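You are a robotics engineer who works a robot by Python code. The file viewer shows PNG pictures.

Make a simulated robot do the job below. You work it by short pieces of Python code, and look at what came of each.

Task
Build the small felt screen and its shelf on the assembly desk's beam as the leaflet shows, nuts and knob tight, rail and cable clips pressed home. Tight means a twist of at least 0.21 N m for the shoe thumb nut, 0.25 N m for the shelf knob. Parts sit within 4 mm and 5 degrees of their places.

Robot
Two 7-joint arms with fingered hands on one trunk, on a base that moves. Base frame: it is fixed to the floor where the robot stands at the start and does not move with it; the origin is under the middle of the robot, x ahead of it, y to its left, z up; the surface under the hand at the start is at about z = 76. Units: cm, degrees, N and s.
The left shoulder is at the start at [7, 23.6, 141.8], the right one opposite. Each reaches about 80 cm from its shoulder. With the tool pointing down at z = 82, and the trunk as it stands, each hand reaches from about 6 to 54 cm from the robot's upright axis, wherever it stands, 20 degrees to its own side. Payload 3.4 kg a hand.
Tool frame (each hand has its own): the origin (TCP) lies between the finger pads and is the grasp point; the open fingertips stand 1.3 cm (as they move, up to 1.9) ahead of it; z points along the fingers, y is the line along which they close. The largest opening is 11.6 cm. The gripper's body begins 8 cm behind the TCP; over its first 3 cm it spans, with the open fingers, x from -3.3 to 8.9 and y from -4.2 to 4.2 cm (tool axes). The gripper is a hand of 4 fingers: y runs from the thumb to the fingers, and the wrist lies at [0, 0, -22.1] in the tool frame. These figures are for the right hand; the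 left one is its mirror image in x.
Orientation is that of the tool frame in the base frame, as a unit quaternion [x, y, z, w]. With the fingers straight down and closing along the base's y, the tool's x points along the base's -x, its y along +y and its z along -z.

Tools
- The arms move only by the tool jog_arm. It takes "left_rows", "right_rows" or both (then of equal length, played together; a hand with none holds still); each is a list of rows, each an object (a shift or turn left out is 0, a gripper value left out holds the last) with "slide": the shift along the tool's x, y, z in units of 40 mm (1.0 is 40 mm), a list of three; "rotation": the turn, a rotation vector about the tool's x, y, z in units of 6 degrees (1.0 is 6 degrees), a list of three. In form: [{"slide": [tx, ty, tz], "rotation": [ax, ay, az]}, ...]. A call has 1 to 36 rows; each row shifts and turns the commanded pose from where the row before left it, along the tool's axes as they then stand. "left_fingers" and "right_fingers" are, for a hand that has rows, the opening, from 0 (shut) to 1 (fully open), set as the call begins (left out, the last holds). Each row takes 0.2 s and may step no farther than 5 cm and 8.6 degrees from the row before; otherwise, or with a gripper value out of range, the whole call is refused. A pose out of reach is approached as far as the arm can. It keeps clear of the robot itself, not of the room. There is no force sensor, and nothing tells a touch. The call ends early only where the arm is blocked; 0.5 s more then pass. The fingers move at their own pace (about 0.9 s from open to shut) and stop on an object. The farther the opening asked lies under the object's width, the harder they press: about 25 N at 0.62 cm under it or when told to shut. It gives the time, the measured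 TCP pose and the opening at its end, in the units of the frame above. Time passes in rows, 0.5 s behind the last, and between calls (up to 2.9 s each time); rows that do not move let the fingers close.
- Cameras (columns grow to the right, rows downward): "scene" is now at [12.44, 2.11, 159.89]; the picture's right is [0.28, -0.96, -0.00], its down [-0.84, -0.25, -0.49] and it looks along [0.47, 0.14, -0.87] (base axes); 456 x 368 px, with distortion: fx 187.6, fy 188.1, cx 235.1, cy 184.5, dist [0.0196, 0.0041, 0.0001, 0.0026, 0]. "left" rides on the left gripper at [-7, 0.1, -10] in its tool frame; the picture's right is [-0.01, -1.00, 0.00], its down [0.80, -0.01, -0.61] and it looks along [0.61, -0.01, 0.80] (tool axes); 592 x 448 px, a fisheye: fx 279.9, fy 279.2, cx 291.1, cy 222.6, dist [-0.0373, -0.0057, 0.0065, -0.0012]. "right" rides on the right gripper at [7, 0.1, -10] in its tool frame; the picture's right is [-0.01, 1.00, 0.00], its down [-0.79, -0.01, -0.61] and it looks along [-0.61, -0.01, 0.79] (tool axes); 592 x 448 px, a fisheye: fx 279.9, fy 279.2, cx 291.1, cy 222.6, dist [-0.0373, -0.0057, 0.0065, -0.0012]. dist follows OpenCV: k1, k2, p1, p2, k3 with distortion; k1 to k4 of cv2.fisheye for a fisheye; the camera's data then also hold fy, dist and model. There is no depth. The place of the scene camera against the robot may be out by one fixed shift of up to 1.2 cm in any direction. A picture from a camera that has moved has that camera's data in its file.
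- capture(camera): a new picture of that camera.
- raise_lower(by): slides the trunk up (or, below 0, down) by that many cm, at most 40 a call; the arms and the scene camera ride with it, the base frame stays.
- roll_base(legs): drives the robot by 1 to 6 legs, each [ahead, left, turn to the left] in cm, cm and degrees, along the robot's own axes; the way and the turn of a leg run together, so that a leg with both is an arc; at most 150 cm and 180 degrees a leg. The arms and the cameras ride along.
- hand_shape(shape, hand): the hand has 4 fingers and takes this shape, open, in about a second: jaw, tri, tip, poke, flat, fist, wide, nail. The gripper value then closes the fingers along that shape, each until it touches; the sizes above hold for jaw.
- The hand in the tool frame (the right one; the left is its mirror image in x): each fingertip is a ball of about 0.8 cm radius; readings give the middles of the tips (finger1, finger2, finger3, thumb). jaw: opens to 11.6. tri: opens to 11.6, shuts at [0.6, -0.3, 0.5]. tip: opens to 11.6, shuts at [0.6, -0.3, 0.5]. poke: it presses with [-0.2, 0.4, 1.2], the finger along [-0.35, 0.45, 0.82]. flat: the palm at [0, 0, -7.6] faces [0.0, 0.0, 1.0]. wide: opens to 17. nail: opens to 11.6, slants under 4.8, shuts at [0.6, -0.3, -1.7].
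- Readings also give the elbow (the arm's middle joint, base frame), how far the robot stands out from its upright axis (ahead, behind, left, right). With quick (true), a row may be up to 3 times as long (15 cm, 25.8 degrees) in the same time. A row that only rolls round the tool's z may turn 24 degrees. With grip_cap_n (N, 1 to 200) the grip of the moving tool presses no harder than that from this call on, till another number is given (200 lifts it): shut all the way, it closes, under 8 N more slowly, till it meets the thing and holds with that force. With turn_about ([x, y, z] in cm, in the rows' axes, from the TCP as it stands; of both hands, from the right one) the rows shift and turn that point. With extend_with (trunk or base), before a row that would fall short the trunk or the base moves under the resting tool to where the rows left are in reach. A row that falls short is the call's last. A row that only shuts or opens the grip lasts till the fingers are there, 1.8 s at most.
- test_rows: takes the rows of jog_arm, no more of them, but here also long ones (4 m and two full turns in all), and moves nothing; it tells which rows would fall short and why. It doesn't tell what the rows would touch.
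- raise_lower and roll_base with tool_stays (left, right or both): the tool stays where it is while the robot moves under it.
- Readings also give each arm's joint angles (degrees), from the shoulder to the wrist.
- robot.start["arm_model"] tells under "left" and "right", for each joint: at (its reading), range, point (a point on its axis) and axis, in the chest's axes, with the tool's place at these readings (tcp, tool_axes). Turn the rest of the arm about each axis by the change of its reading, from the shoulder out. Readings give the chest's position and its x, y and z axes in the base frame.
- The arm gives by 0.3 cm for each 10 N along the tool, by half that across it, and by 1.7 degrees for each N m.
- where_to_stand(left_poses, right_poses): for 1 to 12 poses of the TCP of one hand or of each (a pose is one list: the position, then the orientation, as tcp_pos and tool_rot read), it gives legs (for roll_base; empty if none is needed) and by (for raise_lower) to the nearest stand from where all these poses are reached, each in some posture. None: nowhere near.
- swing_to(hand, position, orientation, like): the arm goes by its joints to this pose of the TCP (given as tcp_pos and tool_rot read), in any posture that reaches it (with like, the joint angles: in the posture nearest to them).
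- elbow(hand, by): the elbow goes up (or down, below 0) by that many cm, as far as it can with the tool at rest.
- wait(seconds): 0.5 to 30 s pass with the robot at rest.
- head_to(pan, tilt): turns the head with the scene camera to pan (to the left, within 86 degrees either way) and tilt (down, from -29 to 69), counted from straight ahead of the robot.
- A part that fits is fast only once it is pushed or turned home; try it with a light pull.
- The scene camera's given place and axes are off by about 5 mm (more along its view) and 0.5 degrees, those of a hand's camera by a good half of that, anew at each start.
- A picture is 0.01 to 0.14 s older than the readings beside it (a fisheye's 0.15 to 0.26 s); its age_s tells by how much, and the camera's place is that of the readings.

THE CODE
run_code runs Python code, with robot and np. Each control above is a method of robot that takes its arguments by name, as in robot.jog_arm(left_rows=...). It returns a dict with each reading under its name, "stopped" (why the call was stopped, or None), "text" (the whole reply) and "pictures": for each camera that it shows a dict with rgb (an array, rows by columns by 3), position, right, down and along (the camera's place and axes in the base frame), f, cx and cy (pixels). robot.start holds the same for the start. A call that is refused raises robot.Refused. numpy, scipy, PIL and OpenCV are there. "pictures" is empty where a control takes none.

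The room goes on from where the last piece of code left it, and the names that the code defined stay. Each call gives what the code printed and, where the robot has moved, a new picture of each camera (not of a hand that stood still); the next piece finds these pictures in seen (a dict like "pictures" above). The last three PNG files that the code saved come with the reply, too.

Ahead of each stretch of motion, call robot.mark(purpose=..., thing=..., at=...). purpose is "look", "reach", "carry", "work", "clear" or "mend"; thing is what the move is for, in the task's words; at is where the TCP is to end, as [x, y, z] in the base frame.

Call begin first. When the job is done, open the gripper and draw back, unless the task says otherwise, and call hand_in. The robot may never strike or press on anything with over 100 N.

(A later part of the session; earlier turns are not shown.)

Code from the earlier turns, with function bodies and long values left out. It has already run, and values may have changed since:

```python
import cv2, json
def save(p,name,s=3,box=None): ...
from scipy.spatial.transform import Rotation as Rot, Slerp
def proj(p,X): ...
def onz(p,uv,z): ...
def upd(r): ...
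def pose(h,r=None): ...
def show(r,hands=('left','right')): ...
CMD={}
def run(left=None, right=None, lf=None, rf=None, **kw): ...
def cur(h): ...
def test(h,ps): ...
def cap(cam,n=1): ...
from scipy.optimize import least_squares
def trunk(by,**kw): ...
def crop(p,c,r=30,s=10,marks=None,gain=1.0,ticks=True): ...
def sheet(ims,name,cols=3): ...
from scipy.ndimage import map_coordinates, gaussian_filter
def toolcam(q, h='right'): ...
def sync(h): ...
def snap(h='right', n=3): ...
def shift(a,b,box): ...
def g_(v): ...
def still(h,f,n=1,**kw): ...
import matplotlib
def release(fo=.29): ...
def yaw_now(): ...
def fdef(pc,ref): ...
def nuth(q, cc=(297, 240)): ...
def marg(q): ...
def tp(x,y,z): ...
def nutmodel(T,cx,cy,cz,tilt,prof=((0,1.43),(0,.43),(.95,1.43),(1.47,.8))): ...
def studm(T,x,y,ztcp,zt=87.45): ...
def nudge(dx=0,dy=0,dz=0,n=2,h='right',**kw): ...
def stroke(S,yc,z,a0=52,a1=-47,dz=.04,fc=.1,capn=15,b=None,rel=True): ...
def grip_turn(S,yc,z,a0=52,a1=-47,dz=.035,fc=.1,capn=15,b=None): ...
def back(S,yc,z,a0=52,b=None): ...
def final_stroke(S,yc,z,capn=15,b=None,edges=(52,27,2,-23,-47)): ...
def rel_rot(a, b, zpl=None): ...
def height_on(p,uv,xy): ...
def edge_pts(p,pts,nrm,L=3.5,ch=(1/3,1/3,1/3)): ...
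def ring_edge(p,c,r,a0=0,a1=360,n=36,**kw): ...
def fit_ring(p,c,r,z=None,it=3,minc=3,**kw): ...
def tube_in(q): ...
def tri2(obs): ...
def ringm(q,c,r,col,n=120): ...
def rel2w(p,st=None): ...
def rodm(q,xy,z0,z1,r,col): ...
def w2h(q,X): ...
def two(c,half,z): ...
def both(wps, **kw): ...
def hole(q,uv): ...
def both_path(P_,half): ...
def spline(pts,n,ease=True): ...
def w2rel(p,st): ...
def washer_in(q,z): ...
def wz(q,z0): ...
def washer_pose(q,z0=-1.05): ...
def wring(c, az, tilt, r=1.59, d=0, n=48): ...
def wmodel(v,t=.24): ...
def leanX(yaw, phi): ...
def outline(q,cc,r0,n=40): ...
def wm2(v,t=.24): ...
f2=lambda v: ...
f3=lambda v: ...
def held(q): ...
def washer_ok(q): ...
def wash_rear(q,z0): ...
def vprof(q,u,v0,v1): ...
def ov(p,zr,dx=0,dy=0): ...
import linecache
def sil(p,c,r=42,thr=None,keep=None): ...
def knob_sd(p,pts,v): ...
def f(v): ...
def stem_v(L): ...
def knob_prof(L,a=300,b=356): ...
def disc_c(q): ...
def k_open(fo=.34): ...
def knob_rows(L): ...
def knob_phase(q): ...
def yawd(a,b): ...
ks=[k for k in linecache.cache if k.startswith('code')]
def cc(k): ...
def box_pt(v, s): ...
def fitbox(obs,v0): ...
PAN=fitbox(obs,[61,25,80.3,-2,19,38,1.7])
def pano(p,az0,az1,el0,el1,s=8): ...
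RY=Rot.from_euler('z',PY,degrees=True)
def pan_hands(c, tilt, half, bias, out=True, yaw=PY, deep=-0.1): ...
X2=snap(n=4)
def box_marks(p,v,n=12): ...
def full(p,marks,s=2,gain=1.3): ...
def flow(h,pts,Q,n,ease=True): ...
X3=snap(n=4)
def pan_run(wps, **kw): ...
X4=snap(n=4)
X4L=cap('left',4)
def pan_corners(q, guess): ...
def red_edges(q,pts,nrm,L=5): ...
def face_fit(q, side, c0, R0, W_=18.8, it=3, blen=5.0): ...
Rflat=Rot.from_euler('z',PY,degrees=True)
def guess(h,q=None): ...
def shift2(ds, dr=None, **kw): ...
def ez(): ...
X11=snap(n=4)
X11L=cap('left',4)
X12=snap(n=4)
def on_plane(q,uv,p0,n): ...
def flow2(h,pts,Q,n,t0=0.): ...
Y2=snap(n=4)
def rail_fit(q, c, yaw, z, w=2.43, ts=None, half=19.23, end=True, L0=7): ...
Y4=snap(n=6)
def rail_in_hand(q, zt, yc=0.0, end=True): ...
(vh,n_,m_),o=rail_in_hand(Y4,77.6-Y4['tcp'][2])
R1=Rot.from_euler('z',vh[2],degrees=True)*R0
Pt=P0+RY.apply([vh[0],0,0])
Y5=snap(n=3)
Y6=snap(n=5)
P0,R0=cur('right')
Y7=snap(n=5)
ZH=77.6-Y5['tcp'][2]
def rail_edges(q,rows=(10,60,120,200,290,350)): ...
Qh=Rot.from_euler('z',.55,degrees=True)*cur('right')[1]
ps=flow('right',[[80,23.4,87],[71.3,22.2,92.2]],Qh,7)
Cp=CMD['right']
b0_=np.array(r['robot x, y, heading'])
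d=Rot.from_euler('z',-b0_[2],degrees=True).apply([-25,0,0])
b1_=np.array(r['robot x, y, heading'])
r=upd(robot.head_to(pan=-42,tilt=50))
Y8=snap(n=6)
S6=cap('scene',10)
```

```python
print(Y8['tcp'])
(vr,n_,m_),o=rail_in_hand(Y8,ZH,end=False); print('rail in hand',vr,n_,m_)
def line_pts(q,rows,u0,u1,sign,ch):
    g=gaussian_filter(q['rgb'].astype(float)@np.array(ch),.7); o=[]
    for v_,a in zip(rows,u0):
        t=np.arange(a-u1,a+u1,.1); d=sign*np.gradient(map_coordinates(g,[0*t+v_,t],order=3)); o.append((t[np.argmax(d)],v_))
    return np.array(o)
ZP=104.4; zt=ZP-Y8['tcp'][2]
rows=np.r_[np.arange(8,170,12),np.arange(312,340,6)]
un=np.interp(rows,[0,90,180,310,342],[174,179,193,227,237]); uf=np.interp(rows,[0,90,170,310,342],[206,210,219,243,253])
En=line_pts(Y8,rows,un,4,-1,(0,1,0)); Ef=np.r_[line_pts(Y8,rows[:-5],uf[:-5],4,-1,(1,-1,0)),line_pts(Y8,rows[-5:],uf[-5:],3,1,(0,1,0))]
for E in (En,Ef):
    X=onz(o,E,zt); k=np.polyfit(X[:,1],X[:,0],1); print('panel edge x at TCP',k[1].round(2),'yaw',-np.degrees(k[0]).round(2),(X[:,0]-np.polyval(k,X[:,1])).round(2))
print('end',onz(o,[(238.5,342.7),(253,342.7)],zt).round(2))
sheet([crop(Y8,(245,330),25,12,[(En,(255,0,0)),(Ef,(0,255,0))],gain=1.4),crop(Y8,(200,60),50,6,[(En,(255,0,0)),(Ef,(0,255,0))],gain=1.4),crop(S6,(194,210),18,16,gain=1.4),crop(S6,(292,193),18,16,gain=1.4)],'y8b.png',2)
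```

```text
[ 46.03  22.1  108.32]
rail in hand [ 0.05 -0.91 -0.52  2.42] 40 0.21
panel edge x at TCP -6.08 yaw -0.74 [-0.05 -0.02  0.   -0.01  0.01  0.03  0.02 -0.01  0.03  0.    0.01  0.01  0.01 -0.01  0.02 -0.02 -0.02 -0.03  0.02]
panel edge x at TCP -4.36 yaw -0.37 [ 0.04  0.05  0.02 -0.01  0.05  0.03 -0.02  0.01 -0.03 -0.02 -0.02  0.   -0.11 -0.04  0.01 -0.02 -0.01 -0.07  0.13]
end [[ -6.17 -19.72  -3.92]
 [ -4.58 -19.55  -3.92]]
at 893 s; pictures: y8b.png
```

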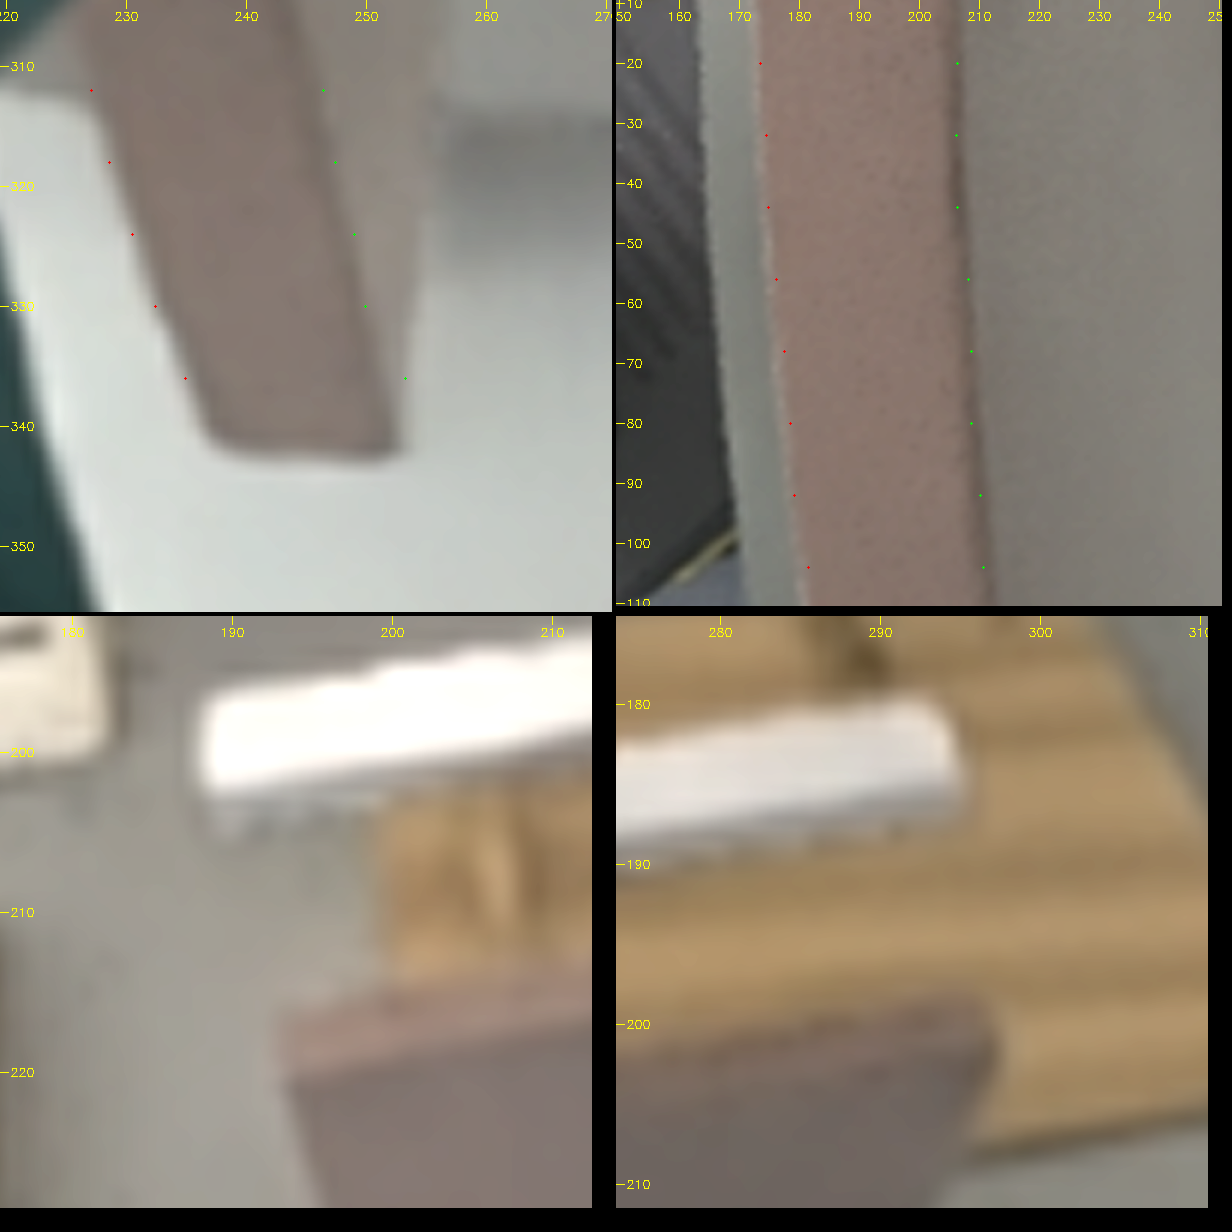

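```python
zr=Y8['tcp'][2]+ZH
def ends(S,uvs,z):
    X=onz(S,uvs,z); L_=X[:2].mean(0);R_=X[2:].mean(0); d=L_-R_; return ((L_+R_)/2).round(2),np.linalg.norm(d).round(2),np.degrees(np.arctan2(-d[0],d[1])).round(2)
uvR=[(188.2,196.3),(188.3,202.7),(293.3,179.4),(295.2,185.0)]; uvP=[(192.6,216),(193,220.7),(296.3,197.6),(297.6,202)]
for dz in (0,.5):
    print(dz,'rail',ends(S6,uvR,zr+dz),'panel',ends(S6,uvP,104.4+dz),ends(S6,uvP,104.7+dz))
print(S6['position'])
# sub-pixel end edges
def end_y(S,uv2,z,ch,L=2.5):
    a,b=np.array(uv2,float); t=(b-a)/np.linalg.norm(b-a); n=np.array([t[1],-t[0]]); E=edge_pts(S,[a+(b-a)*s for s in (.3,.5,.7)],[n]*3,L=L,ch=ch); return onz(S,E[:,:2],z).mean(0).round(2)
print(end_y(S6,uvR[:2],zr,(0,0,1)),end_y(S6,uvR[2:],zr,(0,0,1)),end_y(S6,uvP[:2],104.4,(0,1,0)),end_y(S6,uvP[2:],104.4,(0,1,0)))
print('nuts',onz(S6,[(188.4,243.3),(296.8,222.3)],87.2).round(2),'knob',onz(S6,(139.4,238.5),98.7).round(2))
print('Y1/Y2/Y3 panel top corner:'); 
print(proj(Y2,[40.2,3.3,104.4]),proj(Y2,[41.05,3.3,104.4]))
for q,side,h in ((X11,-1,'right'),(X11L,1,'left')):
    p=q['position']; print(h,p)
```

```text
0 rail (array([ 46.76,  23.22, 108.45]), np.float64(38.49), np.float64(-2.33)) panel (array([ 41.62,  23.2 , 104.4 ]), np.float64(37.87), np.float64(-2.19)) (array([ 41.44,  23.27, 104.7 ]), np.float64(37.67), np.float64(-2.19))
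0.5 rail (array([ 46.39,  23.35, 108.95]), np.float64(38.12), np.float64(-2.33)) panel (array([ 41.32,  23.31, 104.9 ]), np.float64(37.54), np.float64(-2.19)) (array([ 41.14,  23.38, 105.2 ]), np.float64(37.34), np.float64(-2.19))
[  7.68  35.97 160.93]
[ 47.52  42.44 108.45] [ 45.98   3.92 108.45] [ 42.33  42.11 104.4 ] [ 40.89   4.23 104.4 ]
nuts [[41.86 46.87 87.2 ]
 [40.02  0.06 87.2 ]] knob [42.41 61.5  98.7 ]
Y1/Y2/Y3 panel top corner:
[ 20.53 381.63] [ 23.06 383.38]
right [30.24  8.1  98.54]
left [30.91 37.01 98.81]
at 893 s; pictures: none, as the robot has not moved
```

```python
P0,R0=cur('right'); dz=106.2-Y8['tcp'][2]
r=run(right=[(P0+d,R0) for d in ([-1.3,0,-.2],[-3.2,-.01,-.7],[-4.7,-.02,-1.4],[-5.24,-.02,dz])])
Y9=snap(n=6); S7=cap('scene',12); print(Y9['tcp'],rail_edges(Y9))
sheet([crop(S7,(194,217),16,18,gain=1.15),crop(S7,(294,199),16,18,gain=1.15),crop(S6,(194,217),16,18,gain=1.15),crop(S6,(294,199),16,18,gain=1.15)],'y9.png',2)
```

```text
right at [ 40.88  21.98 106.09] err [ 0.09 -0.1  -0.07] roterr [-0.08 -0.08  0.  ] w 1.98 q [56.9, 85.3, -82.1, 124.9, 72.7, -71.1, 71.2]
[ 40.82  22.05 106.17] [[265.5, 338.2], [265.5, 337.3], [267.8, 334.5], [271.5, 329.2], [276.5, 319.6], [280.8, 312.0]]
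at 894 s; pictures: scene, right, y9.png
```

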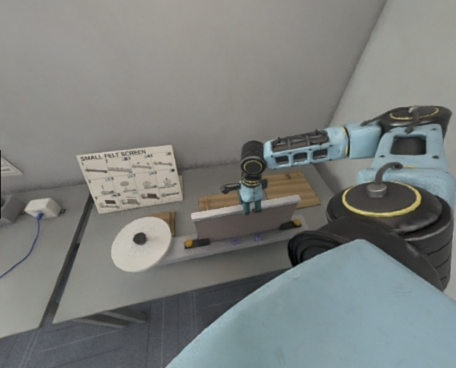

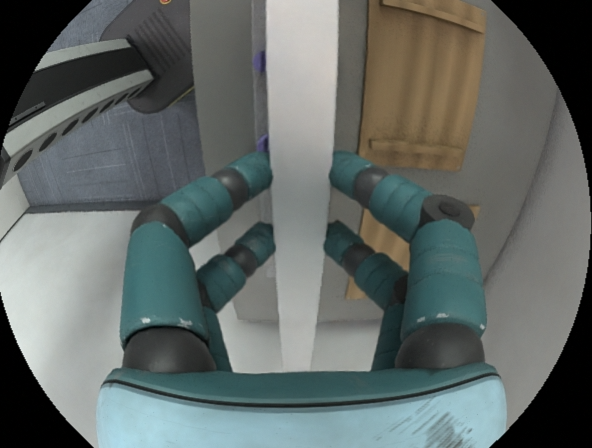

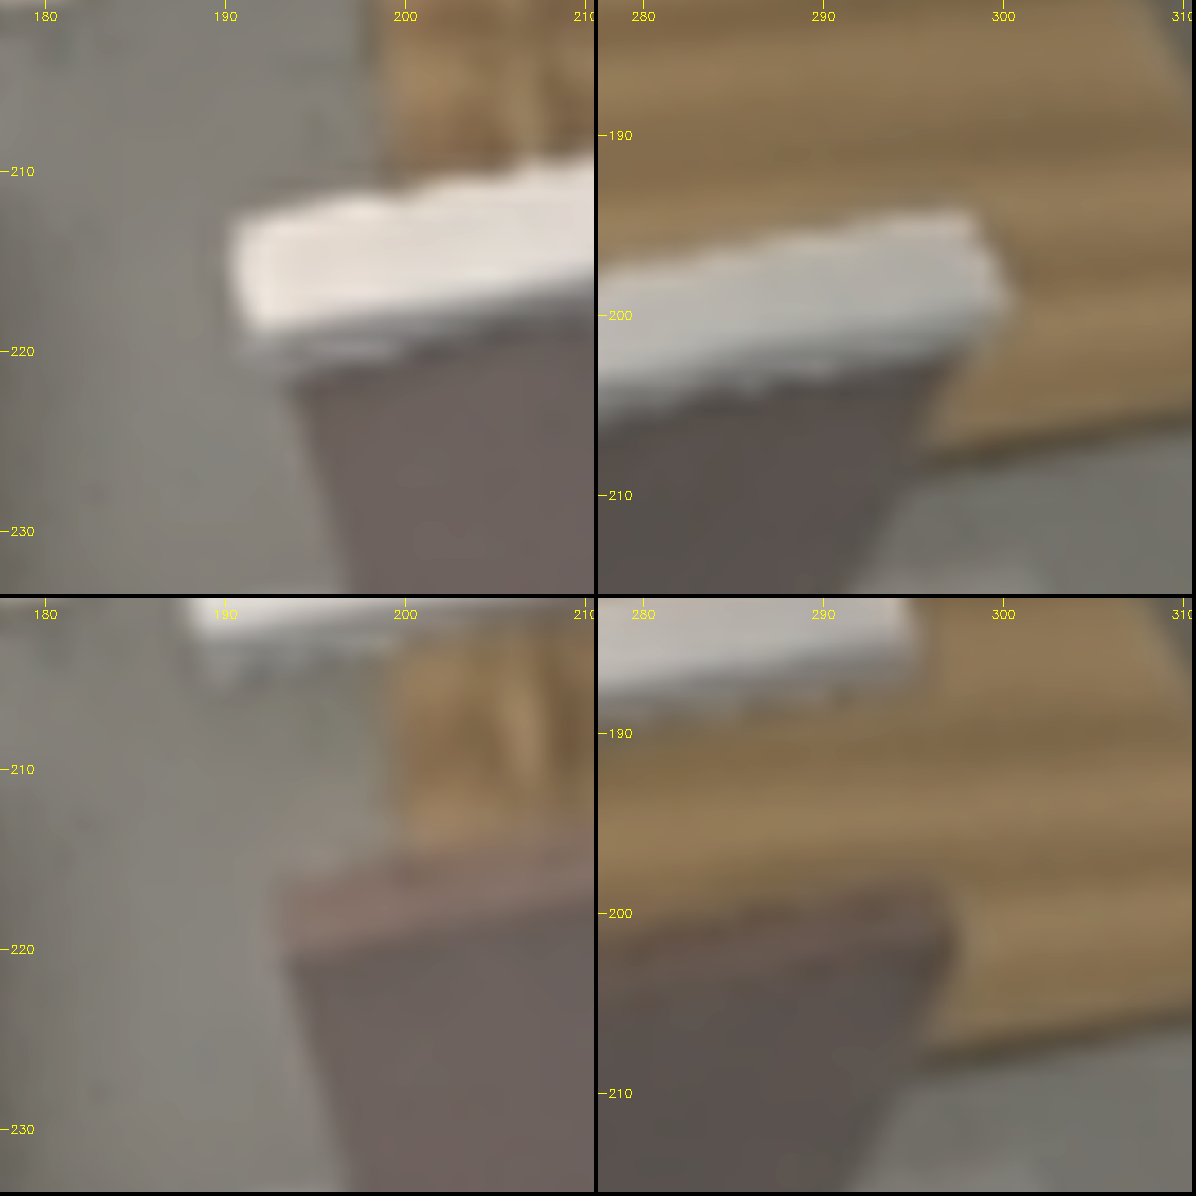

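```python
print(shift(S6,S7,(110,215,180,275)),shift(S6,S7,(80,145,180,210)),S7['position'])
S7b=dict(S6); S7b['rgb']=S7['rgb']; zr2=Y9['tcp'][2]+ZH
uv=[(190.3,212.4),(191.2,219),(298.2,194.2),(300.4,199.8)]
print(ends(S7b,uv,zr2),end_y(S7b,uv[:2],zr2,(0,0,1)),end_y(S7b,uv[2:],zr2,(0,0,1)))
def long_edge(S,a,b,z,ch,sgn,skip=(232,268)):
    a,b=np.array(a,float),np.array(b,float); A,B=onz(S,[a,b],z); X=np.array([A+(B-A)*t for t in np.linspace(.04,.96,60)]); u=proj(S,X); u=u[(u[:,0]<skip[0])|(u[:,0]>skip[1])]
    g=gaussian_filter(S['rgb'].astype(float)@np.array(ch),.5); t=np.arange(-2,2,.05); E=[]
    for p_ in u:
        d=sgn*np.gradient(map_coordinates(g,[p_[1]+t,p_[0]+0*t],order=3)); E.append((p_[0],p_[1]+t[np.argmax(d)]))
    Y=onz(S,E,z); o=least_squares(lambda v:Y[:,0]-v[0]-v[1]*(Y[:,1]-23.2),[41,0],loss='cauchy',f_scale=.08); return o.x[0].round(2),-np.degrees(o.x[1]).round(2)
print('rail far',long_edge(S7b,uv[0],uv[2],zr2,(0,0,1),1),'near',long_edge(S7b,uv[1],uv[3],zr2,(0,0,1),-1))
print('before: rail far',long_edge(S6,uvR[0],uvR[2],zr,(0,0,1),1),'near',long_edge(S6,uvR[1],uvR[3],zr,(0,0,1),-1))
print('panel far',long_edge(S6,uvP[0],uvP[2],104.4,(0,1,0),-1,skip=(0,0)),'near',long_edge(S6,uvP[1],uvP[3],104.4,(1,0,0),-1,skip=(0,0)))
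```

```text
(array([0.01, 0.01]), np.float32(1.0)) (array([-0.02,  0.01]), np.float32(1.0)) [  7.68  35.97 160.93]
(array([ 41.53,  23.23, 106.3 ]), np.float64(38.53), np.float64(-2.45)) [ 42.34  42.52 106.3 ] [ 40.7    3.95 106.3 ]
rail far (np.float64(42.74), np.float64(-2.12)) near (np.float64(40.2), np.float64(-2.48))
before: rail far (np.float64(48.01), np.float64(-2.01)) near (np.float64(45.52), np.float64(-2.17))
panel far (np.float64(42.47), np.float64(-2.14)) near (np.float64(40.94), np.float64(-1.94))
at 894 s; pictures: none, as the robot has not moved
```

```python
P0,R0=cur('right'); R1=Rot.from_euler('z',.1,degrees=True)*R0
r=run(right=[(P0+[.08,-.03,-z],R1) for z in (.25,.5,.75,1.0)]); print(r['right_fingertips'])
Y10=snap(n=5); S8=cap('scene',12); print(Y10['tcp'],rail_edges(Y10))
def rail_now(S,guess_dz):
    Sb=dict(S6); Sb['rgb']=S['rgb']; o=[]
    X=onz(S7b,uv,zr2)+[0,0,guess_dz]; u_=proj(Sb,X); z=zr2+guess_dz
    return 'far',long_edge(Sb,u_[0],u_[2],z,(0,0,1),1),'near',long_edge(Sb,u_[1],u_[3],z,(0,0,1),-1),end_y(Sb,u_[:2],z,(0,0,1))[:2],end_y(Sb,u_[2:],z,(0,0,1))[:2]
print(rail_now(S8,-1.0))
sheet([crop(S8,(194,217),16,18,gain=1.15),crop(S8,(294,199),16,18,gain=1.15)],'y10.png',2)
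```

```text
right at [ 41.02  21.94 105.21] err [ 0.15 -0.11  0.05] roterr [-0.08  0.08 -0.26] w 2.06 q [55.9, 84.5, -82.7, 123.7, 71.7, -69.9, 71.2]
[[1.93, 1.72, 0.37], [-1.96, 1.59, 0.37], [-1.94, -1.78, 0.41], [1.79, -1.59, 0.43]]
[ 40.92  22.04 105.18] [[264.9, 337.7], [264.8, 337.1], [267.5, 334.0], [270.9, 328.0], [275.8, 319.6], [280.6, 311.6]]
('far', (np.float64(42.85), np.float64(-2.03)), 'near', (np.float64(40.06), np.float64(-3.31)), array([42.33, 42.42]), array([40.73,  3.76]))
at 896 s; pictures: scene, right, y10.png
```

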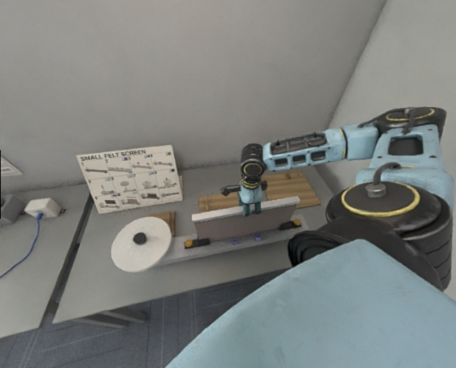

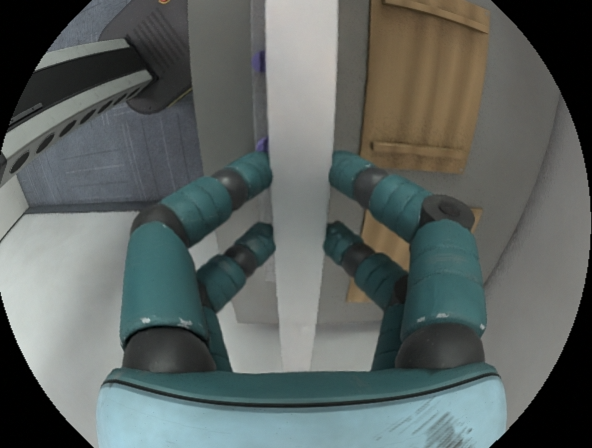

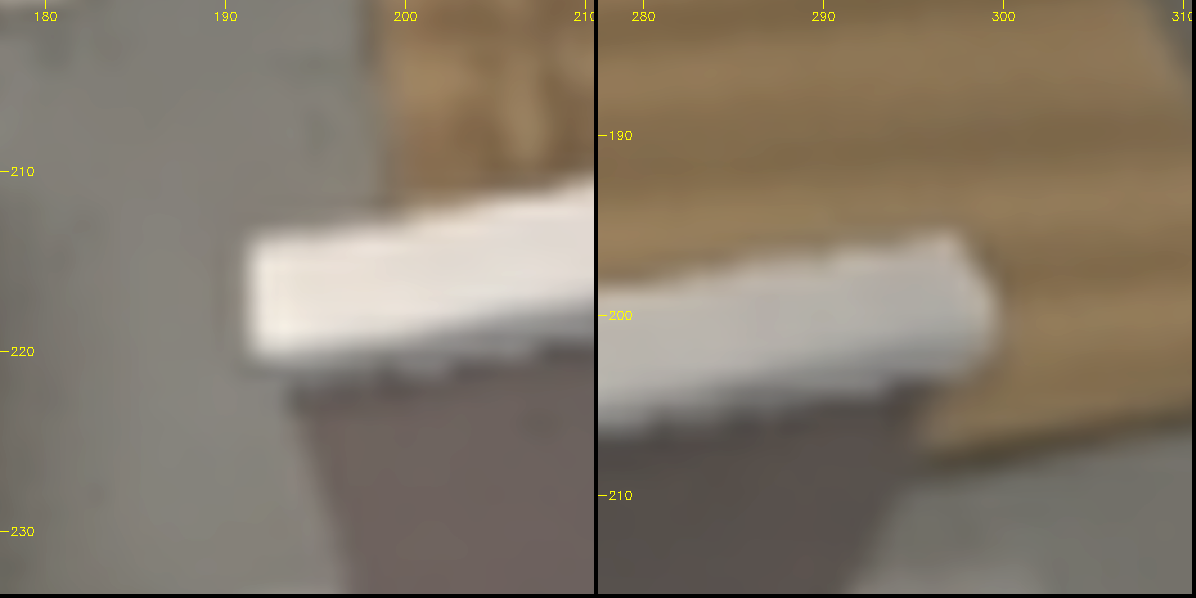

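```python
robot.mark(purpose='work',thing='rail',at=[40.95,22.0,104.55])
P0,R0=cur('right')
r=run(right=[(P0+[0,0,-z],R0) for z in (.25,.5,.75)]); print(r['right_fingertips'])
Y11=snap(n=5); S9=cap('scene',12); print(Y11['tcp'],rail_edges(Y11),rail_in_hand(Y11,ZH,end=False)[0])
print(rail_now(S9,-1.5))
sheet([crop(S9,(194,217),16,18,gain=1.15),crop(S9,(294,199),16,18,gain=1.15)],'y11.png',2)
```

```text
right at [ 40.91  22.16 104.81] err [0.04 0.11 0.4 ] roterr [-0.08 -0.08 -0.26] w 2.11 q [55.3, 83.9, -83.0, 123.0, 71.0, -69.3, 71.4]
[[1.93, 1.72, 0.37], [-1.96, 1.59, 0.37], [-1.94, -1.78, 0.41], [1.82, -1.68, 0.43]]
[ 40.92  22.12 104.82] [[262.8, 336.0], [263.4, 334.9], [266.1, 332.9], [270.1, 328.3], [275.7, 319.5], [280.6, 311.7]] (array([ 0.02,  0.31, -0.41,  2.44]), 43, np.float64(0.27))
('far', (np.float64(42.83), np.float64(-2.07)), 'near', (np.float64(40.38), np.float64(-2.03)), array([42.34, 42.49]), array([40.7 ,  3.95]))
at 897 s; pictures: scene, right, y11.png
```

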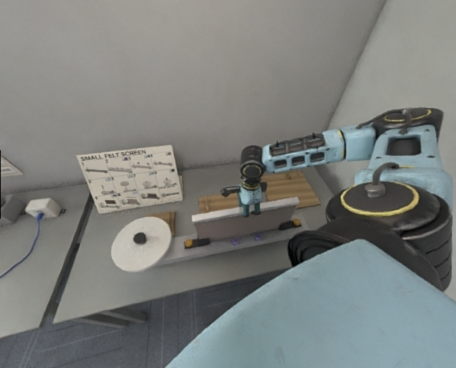

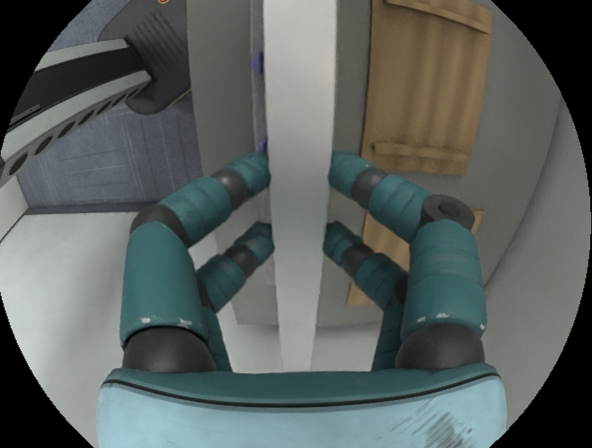

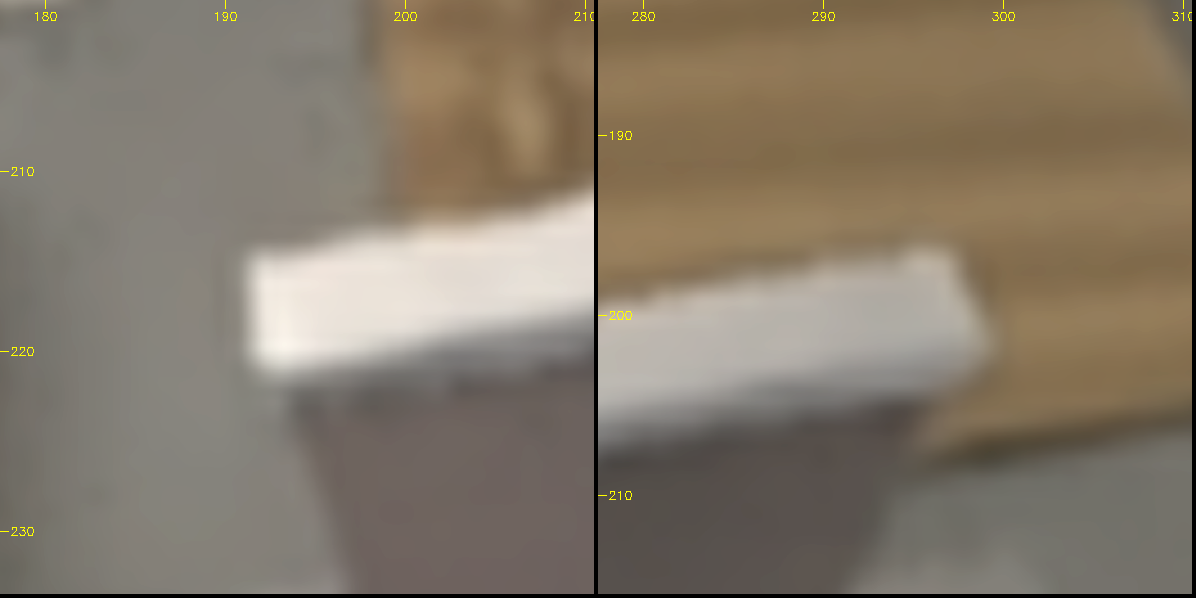

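```python
P0,R0=cur('right')
r=run(right=[(P0+[0,0,-z],R0) for z in (.2,.4,.6)]); print(r['right_fingertips'])
Y12=snap(n=5); S10=cap('scene',12); print(Y12['tcp'],rail_edges(Y12),rail_in_hand(Y12,ZH,end=False)[0])
print(rail_now(S10,-1.5))
print('rail shift',shift(S9,S10,(186,205,232,226)),shift(S9,S10,(270,192,304,211)),'static',shift(S9,S10,(110,215,180,275)))
print('bg in hand cam',rel_rot(Y11,Y12))
sheet([crop(S10,(194,217),16,18,gain=1.15),crop(S10,(294,199),16,18,gain=1.15)],'y12.png',2)
```

```text
right at [ 40.95  21.99 104.64] err [ 0.08 -0.06  0.83] roterr [-0.16 -0.16 -0.26] w 2.12 q [55.2, 83.6, -82.9, 122.5, 71.0, -69.2, 71.2]
[[1.93, 1.72, 0.37], [-1.96, 1.59, 0.37], [-1.94, -1.78, 0.41], [1.82, -1.68, 0.43]]
[ 40.91  22.12 104.67] [[262.2, 335.5], [262.4, 334.4], [265.4, 332.6], [269.4, 328.3], [275.5, 319.5], [280.5, 311.7]] (array([ 0.03,  5.68, -0.36,  2.47]), 43, np.float64(0.16))
('far', (np.float64(42.95), np.float64(-2.09)), 'near', (np.float64(40.2), np.float64(-3.41)), array([42.34, 42.51]), array([40.69,  3.99]))
rail shift (array([-0.14, -0.24]), np.float32(1.0)) (array([-0.33, -0.16]), np.float32(1.0)) static (array([ 0.04, -0.14]), np.float32(1.0))
bg in hand cam (array([ 0.04, -0.06, -0.02,  0.03, -0.03, -0.05]), np.int64(145), np.float64(0.07))
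at 898 s; pictures: scene, y12.png
```

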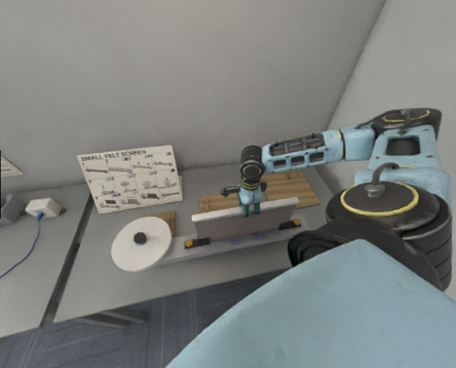

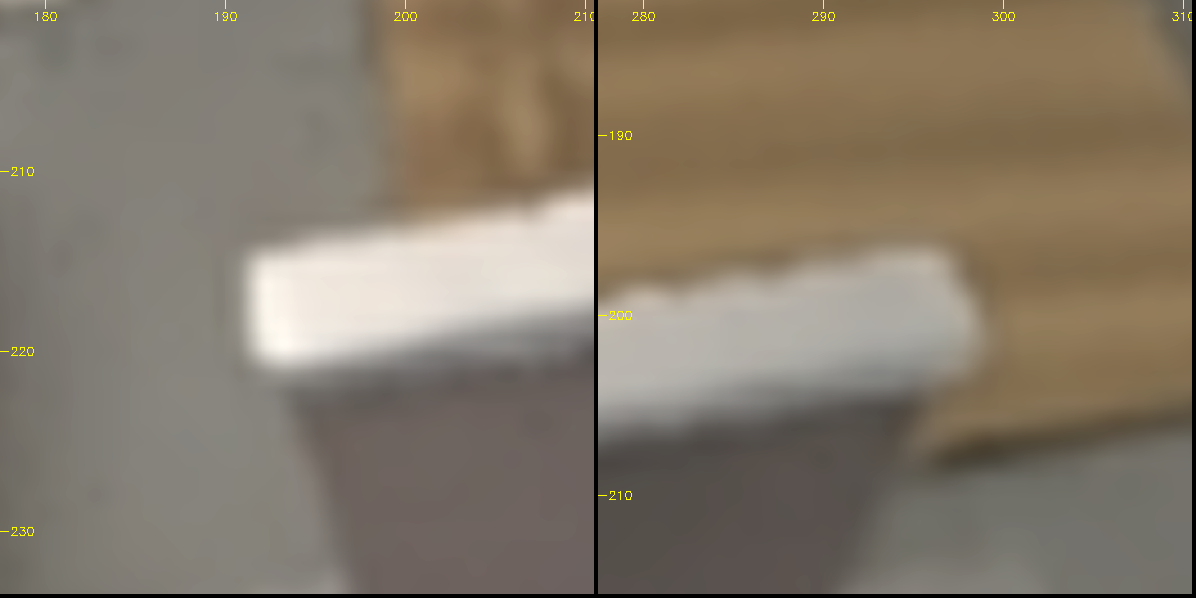

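```python
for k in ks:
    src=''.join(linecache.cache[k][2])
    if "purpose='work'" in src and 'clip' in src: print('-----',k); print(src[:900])
# panel height from the two flat views and the upright ones
for q,side,sy in ((X4,-1,-1),(X4L,1,1),(X3,-1,-1),(X2,-1,-1)):
    for W_ in (18.8,):
        c,R,m,E=face_fit(q,side,box_pt(PAN,(-1,sy,0)),Rflat,W_=W_); print(W_,c.round(2),q['position'].round(2),m)
for q,side,h in ((X11,-1,'right'),(X12,-1,'right')):
    print(q['tcp'])
```

```text
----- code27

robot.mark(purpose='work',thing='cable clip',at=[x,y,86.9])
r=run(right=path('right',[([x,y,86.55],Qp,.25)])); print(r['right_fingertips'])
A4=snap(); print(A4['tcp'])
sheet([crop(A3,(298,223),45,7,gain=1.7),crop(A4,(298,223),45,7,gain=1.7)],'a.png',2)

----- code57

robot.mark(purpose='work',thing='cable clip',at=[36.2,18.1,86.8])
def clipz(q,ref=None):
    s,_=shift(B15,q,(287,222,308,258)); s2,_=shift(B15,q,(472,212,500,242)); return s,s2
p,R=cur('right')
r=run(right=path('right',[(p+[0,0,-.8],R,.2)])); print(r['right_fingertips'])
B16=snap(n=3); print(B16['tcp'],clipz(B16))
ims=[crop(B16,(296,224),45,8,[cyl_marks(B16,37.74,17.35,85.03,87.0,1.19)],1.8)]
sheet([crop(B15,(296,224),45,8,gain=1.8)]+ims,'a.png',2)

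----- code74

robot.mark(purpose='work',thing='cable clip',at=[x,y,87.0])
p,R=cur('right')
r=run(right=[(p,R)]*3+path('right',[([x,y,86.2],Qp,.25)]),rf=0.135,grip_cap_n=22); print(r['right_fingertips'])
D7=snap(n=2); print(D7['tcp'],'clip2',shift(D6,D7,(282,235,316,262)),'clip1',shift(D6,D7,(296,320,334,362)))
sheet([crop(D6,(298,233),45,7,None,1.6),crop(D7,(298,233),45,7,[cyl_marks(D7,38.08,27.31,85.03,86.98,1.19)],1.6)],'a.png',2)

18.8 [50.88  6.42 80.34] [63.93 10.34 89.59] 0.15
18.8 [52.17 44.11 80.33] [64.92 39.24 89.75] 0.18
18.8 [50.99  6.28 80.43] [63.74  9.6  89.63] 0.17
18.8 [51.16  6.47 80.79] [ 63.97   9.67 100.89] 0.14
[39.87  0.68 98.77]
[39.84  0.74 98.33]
at 898 s; pictures: none, as the robot has not moved
```

```python
P0,R0=cur('right')
r=run(right=[(P0+[0,0,-z],R0) for z in (.25,.5)]); print(r['right_fingertips'])
Y13=snap(n=5); S11=cap('scene',12); print(Y13['tcp'],rail_edges(Y13),rail_in_hand(Y13,ZH,end=False)[0])
print('rail shift',shift(S10,S11,(186,205,232,226)),shift(S10,S11,(270,192,304,211)),'static',shift(S10,S11,(110,215,180,275)),shift(S10,S11,(182,234,215,252)),shift(S10,S11,(275,214,303,234)))
print('bg in hand cam',rel_rot(Y12,Y13))
```

```text
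right at [ 41.    22.24 104.59] err [0.13 0.19 1.28] roterr [-0.17 -0.65 -0.26] w 2.2 q [55.0, 83.6, -82.9, 122.4, 70.5, -68.9, 71.3]
[[1.93, 1.72, 0.37], [-1.81, 1.71, 0.41], [-1.84, -1.58, 0.42], [1.8, -1.67, 0.33]]
[ 40.94  22.23 104.53] [[264.4, 338.5], [264.7, 337.4], [267.3, 335.1], [271.2, 329.2], [275.9, 320.5], [280.8, 312.6]] (array([ 0.07,  0.15, -0.42,  2.46]), 45, np.float64(0.21))
rail shift (array([ 0.29, -0.32]), np.float32(1.0)) (array([-0.15, -0.18]), np.float32(1.0)) static (array([ 0.16, -0.32]), np.float32(1.0)) (array([ 0.08, -0.28]), np.float32(0.99)) (array([-0.11, -0.12]), np.float32(1.0))
bg in hand cam (array([-0.05, -0.36,  0.02, -0.16,  0.03, -0.09]), np.int64(129), np.float64(0.12))
at 899 s; pictures: scene
```

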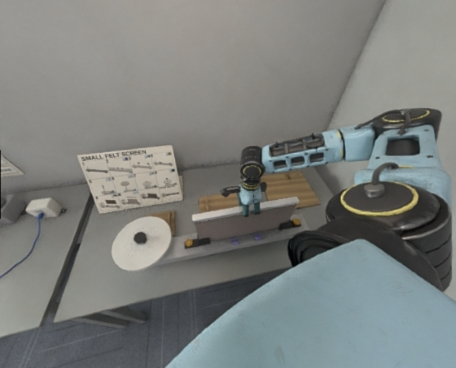

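```python
P0,R0=cur('right')
r=run(right=[(P0+[0,0,z],R0) for z in (.6,1.2,1.6,1.95)]); print(r['right_fingertips'])
Y14=snap(n=5); S12=cap('scene',16); print(Y14['tcp'],rail_edges(Y14),rail_in_hand(Y14,ZH,end=False)[0])
print('rail shift',shift(S9,S12,(186,205,232,226)),shift(S9,S12,(270,192,304,211)),'static',shift(S9,S12,(110,215,180,275)),shift(S9,S12,(182,238,200,252)),shift(S9,S12,(228,238,264,248)))
def bottom_edge(S):
    g=gaussian_filter(S['rgb'].astype(float)[...,1],.5); t=np.arange(-3,3,.05); o=[]
    for u_ in range(214,276,2):
        v_=np.interp(u_,[211,279],[240.3,228.8]); d=np.gradient(map_coordinates(g,[v_+t,u_+0*t],order=3)); o.append(t[np.argmax(d)])
    return np.array(o)
b9,b12,b6=bottom_edge(S9),bottom_edge(S12),bottom_edge(S6); print('panel bottom edge',np.median(b9),np.median(b12),np.median(b12-b9),np.median(b6-b9))
sheet([crop(S9,(245,220),60,7,gain=1.3),crop(S12,(245,220),60,7,gain=1.3)],'y14.png',2)
```

```text
right at [ 40.91  22.04 105.21] err [ 0.04 -0.01 -0.05] roterr [-0.16 -0.16 -0.26] w 2.17 q [55.3, 84.5, -82.2, 123.8, 71.5, -69.9, 71.4]
[[1.93, 1.72, 0.37], [-1.81, 1.71, 0.41], [-1.84, -1.58, 0.42], [1.8, -1.67, 0.33]]
[ 40.92  22.08 105.22] [[265.6, 338.6], [265.6, 337.6], [268.0, 335.0], [271.5, 329.4], [277.1, 319.7], [281.4, 312.2]] (array([ 0.08,  0.57, -0.48,  2.44]), 44, np.float64(0.2))
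rail shift (array([-0.21, -0.77]), np.float32(1.0)) (array([ 0.68, -0.71]), np.float32(0.99)) static (array([-0.11,  0.21]), np.float32(1.0)) (array([-0.03,  0.13]), np.float32(1.0)) (array([0.21, 0.12]), np.float32(0.99))
panel bottom edge 1.6499999999999835 1.7499999999999831 0.04999999999999982 0.04999999999999982
at 900 s; pictures: scene, right, left, y14.png
```

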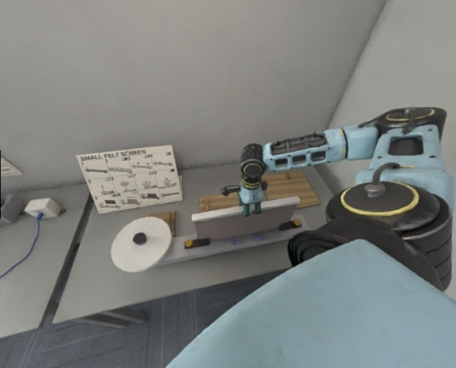

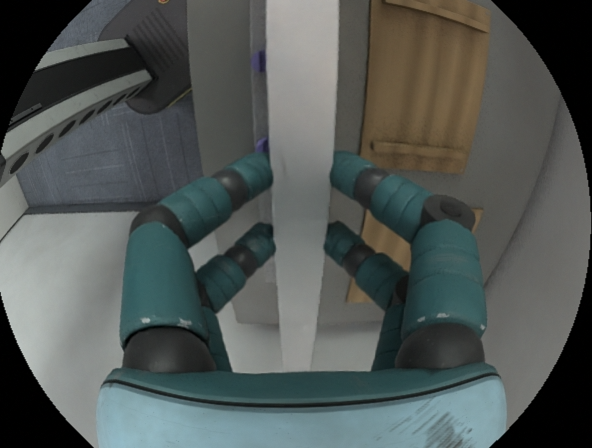

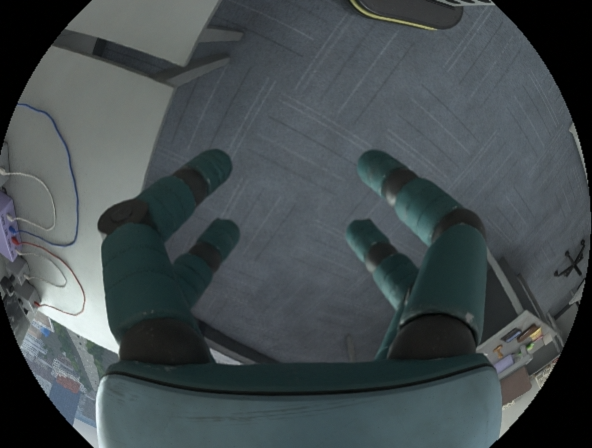

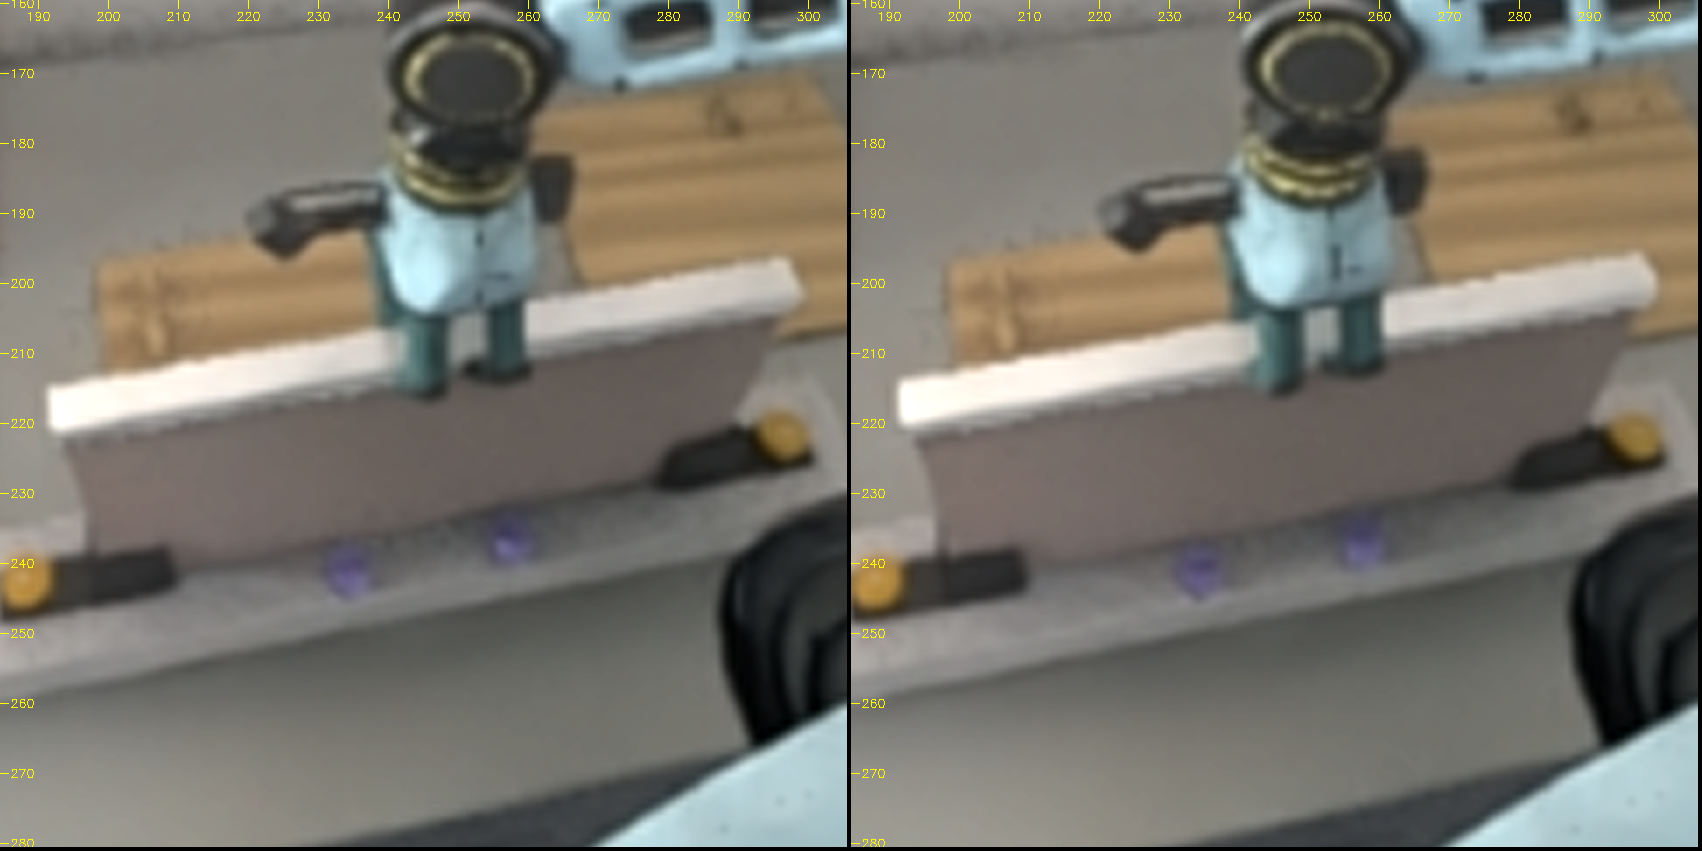

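```python
def prof(S,ch,us,dv=0):
    g=S['rgb'].astype(float)@np.array(ch); t=np.arange(-6,6.01,.5); P_=[]
    for u_ in us:
        v_=np.interp(u_,[211,279],[240.3,228.8])+dv; P_.append(map_coordinates(g,[v_+t,u_+0*t],order=3))
    return np.mean(P_,0)
us=np.r_[np.arange(213,228,.5),np.arange(240,252,.5),np.arange(263,276,.5)]
import matplotlib; matplotlib.use('Agg')
```

```text
Traceback (most recent call last):
  File "code282", line 7, in <module>
    import matplotlib; matplotlib.use('Agg')
    ^^^^^^^^^^^^^^^^^
ModuleNotFoundError: No module named 'matplotlib'
at 900 s; pictures: none, as the robot has not moved
```

```python
np.set_printoptions(linewidth=220)
for nm,S in (('S6',S6),('S7',S7),('S8',S8),('S9',S9),('S10',S10),('S12',S12)):
    st=np.mean([shift(S6,S,b)[0] for b in ((110,215,180,275),(182,238,200,252),(228,240,264,256),(284,214,303,230))],0)
    print(nm,st.round(2)); print(' G ',prof(S,(0,1,0),us+0*st[0],st[1]+st[0]*.17).round(0).astype(int)); print(' RG',prof(S,(1,-1,0),us,st[1]+st[0]*.17).round(1))
print(proj(S6,[[40.75,24,85.6],[40.75,24,86.1],[40.75,24,85.03]]),np.interp(243,[211,279],[240.3,228.8]))
```

```text
S6 [-0.  0.]
 G  [76 76 76 75 75 75 74 73 72 70 67 65 63 62 63 66 69 72 75 77 79 81 83 85 86]
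 RG [6.8 6.8 6.8 6.8 6.7 6.6 6.4 6.1 5.8 5.3 4.6 3.9 3.2 2.5 1.8 1.3 1.1 1.  1.  1.  1.1 1.3 1.4 1.3 1.3]
S7 [0.03 0.08]
 G  [76 76 76 76 75 75 74 74 72 70 67 64 62 61 62 64 67 70 73 75 77 78 80 82 83]
 RG [6.7 6.8 6.8 6.8 6.6 6.3 6.1 5.8 5.5 5.  4.3 3.5 2.7 2.  1.4 0.9 0.6 0.3 0.2 0.4 0.6 0.7 0.7 0.6 0.6]
S8 [-0.02  0.05]
 G  [76 75 75 75 75 74 74 73 71 69 66 64 62 61 62 65 68 71 73 75 77 78 80 82 83]
 RG [6.7 6.7 6.7 6.6 6.5 6.4 6.2 6.  5.6 5.1 4.5 3.8 3.  2.2 1.6 1.2 0.9 0.8 0.8 0.8 0.7 0.7 0.7 0.8 0.9]
S9 [ 0.   -0.07]
 G  [76 76 76 76 76 75 75 74 73 70 67 63 61 61 62 64 67 69 72 75 77 79 81 82 84]
 RG [6.7 6.6 6.6 6.7 6.7 6.5 6.2 5.9 5.5 5.  4.3 3.6 2.9 2.1 1.5 1.  0.7 0.5 0.4 0.4 0.4 0.5 0.6 0.7 0.7]
S10 [ 0.04 -0.21]
 G  [76 76 76 76 75 75 75 74 72 70 67 64 62 61 62 64 67 69 71 74 76 77 79 81 83]
 RG [6.7 6.7 6.7 6.7 6.5 6.4 6.2 6.  5.6 5.  4.5 3.8 3.  2.2 1.5 1.  0.7 0.5 0.5 0.6 0.8 0.9 0.9 0.9 0.8]
S12 [0.05 0.09]
 G  [76 76 76 76 75 75 75 74 73 71 68 64 62 62 64 66 69 71 73 74 76 78 80 81 83]
 RG [6.8 6.8 6.8 6.8 6.7 6.6 6.4 6.1 5.7 5.  4.3 3.5 2.7 2.  1.4 0.9 0.6 0.5 0.6 0.6 0.6 0.5 0.5 0.5 0.5]
[[243.34 234.69]
 [243.38 234.17]
 [243.3  235.27]] 234.88823529411766
at 900 s; pictures: none, as the robot has not moved
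```

```python
allp=[k for k,v in globals().items() if isinstance(v,dict) and 'rgb' in v and 'position' in v]
X=np.array([76,73,81.]); o=[]
for k in allp:
    p=globals()[k]; d=X-p['position']; c=d@np.array(p['along'])/np.linalg.norm(d); uv_=proj(p,X)
    if c>.4 and 5<uv_[0]<585 and 0<uv_[1]<365 and p['model']=='fisheye': o.append((float(round(np.linalg.norm(d),1)),k,uv_.round(0).astype(int).tolist()))
print(sorted(o)[:12])
def persp(p,X,fov=40,n=700,up=(0,0,1)):
    z=np.array(X,float)-p['position']; z/=np.linalg.norm(z); x=np.cross(z,up); x/=np.linalg.norm(x); y=np.cross(z,x)
    t=np.linspace(-1,1,n)*np.tan(np.radians(fov/2)); A,B=np.meshgrid(t,t); D=z+A[...,None]*x+B[...,None]*y
    uv_=proj(p,p['position']+D.reshape(-1,3)*50).reshape(n,n,2).astype(np.float32); return cv2.remap(p['rgb'],uv_[...,0],uv_[...,1],cv2.INTER_CUBIC)
sheet([persp(globals()[k],X,fov=np.degrees(2*np.arctan(15/d_)),n=600) for d_,k,_ in sorted(o)[:6]],'leaf.png',3)
```

```text
Traceback (most recent call last):
  File "code285", line 4, in <module>
    p=globals()[k]; d=X-p['position']; c=d@np.array(p['along'])/np.linalg.norm(d); uv_=proj(p,X)
                        ~^^^^^^^^^^^^
TypeError: list indices must be integers or slices, not str
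at 900 s; pictures: none, as the robot has not moved
```

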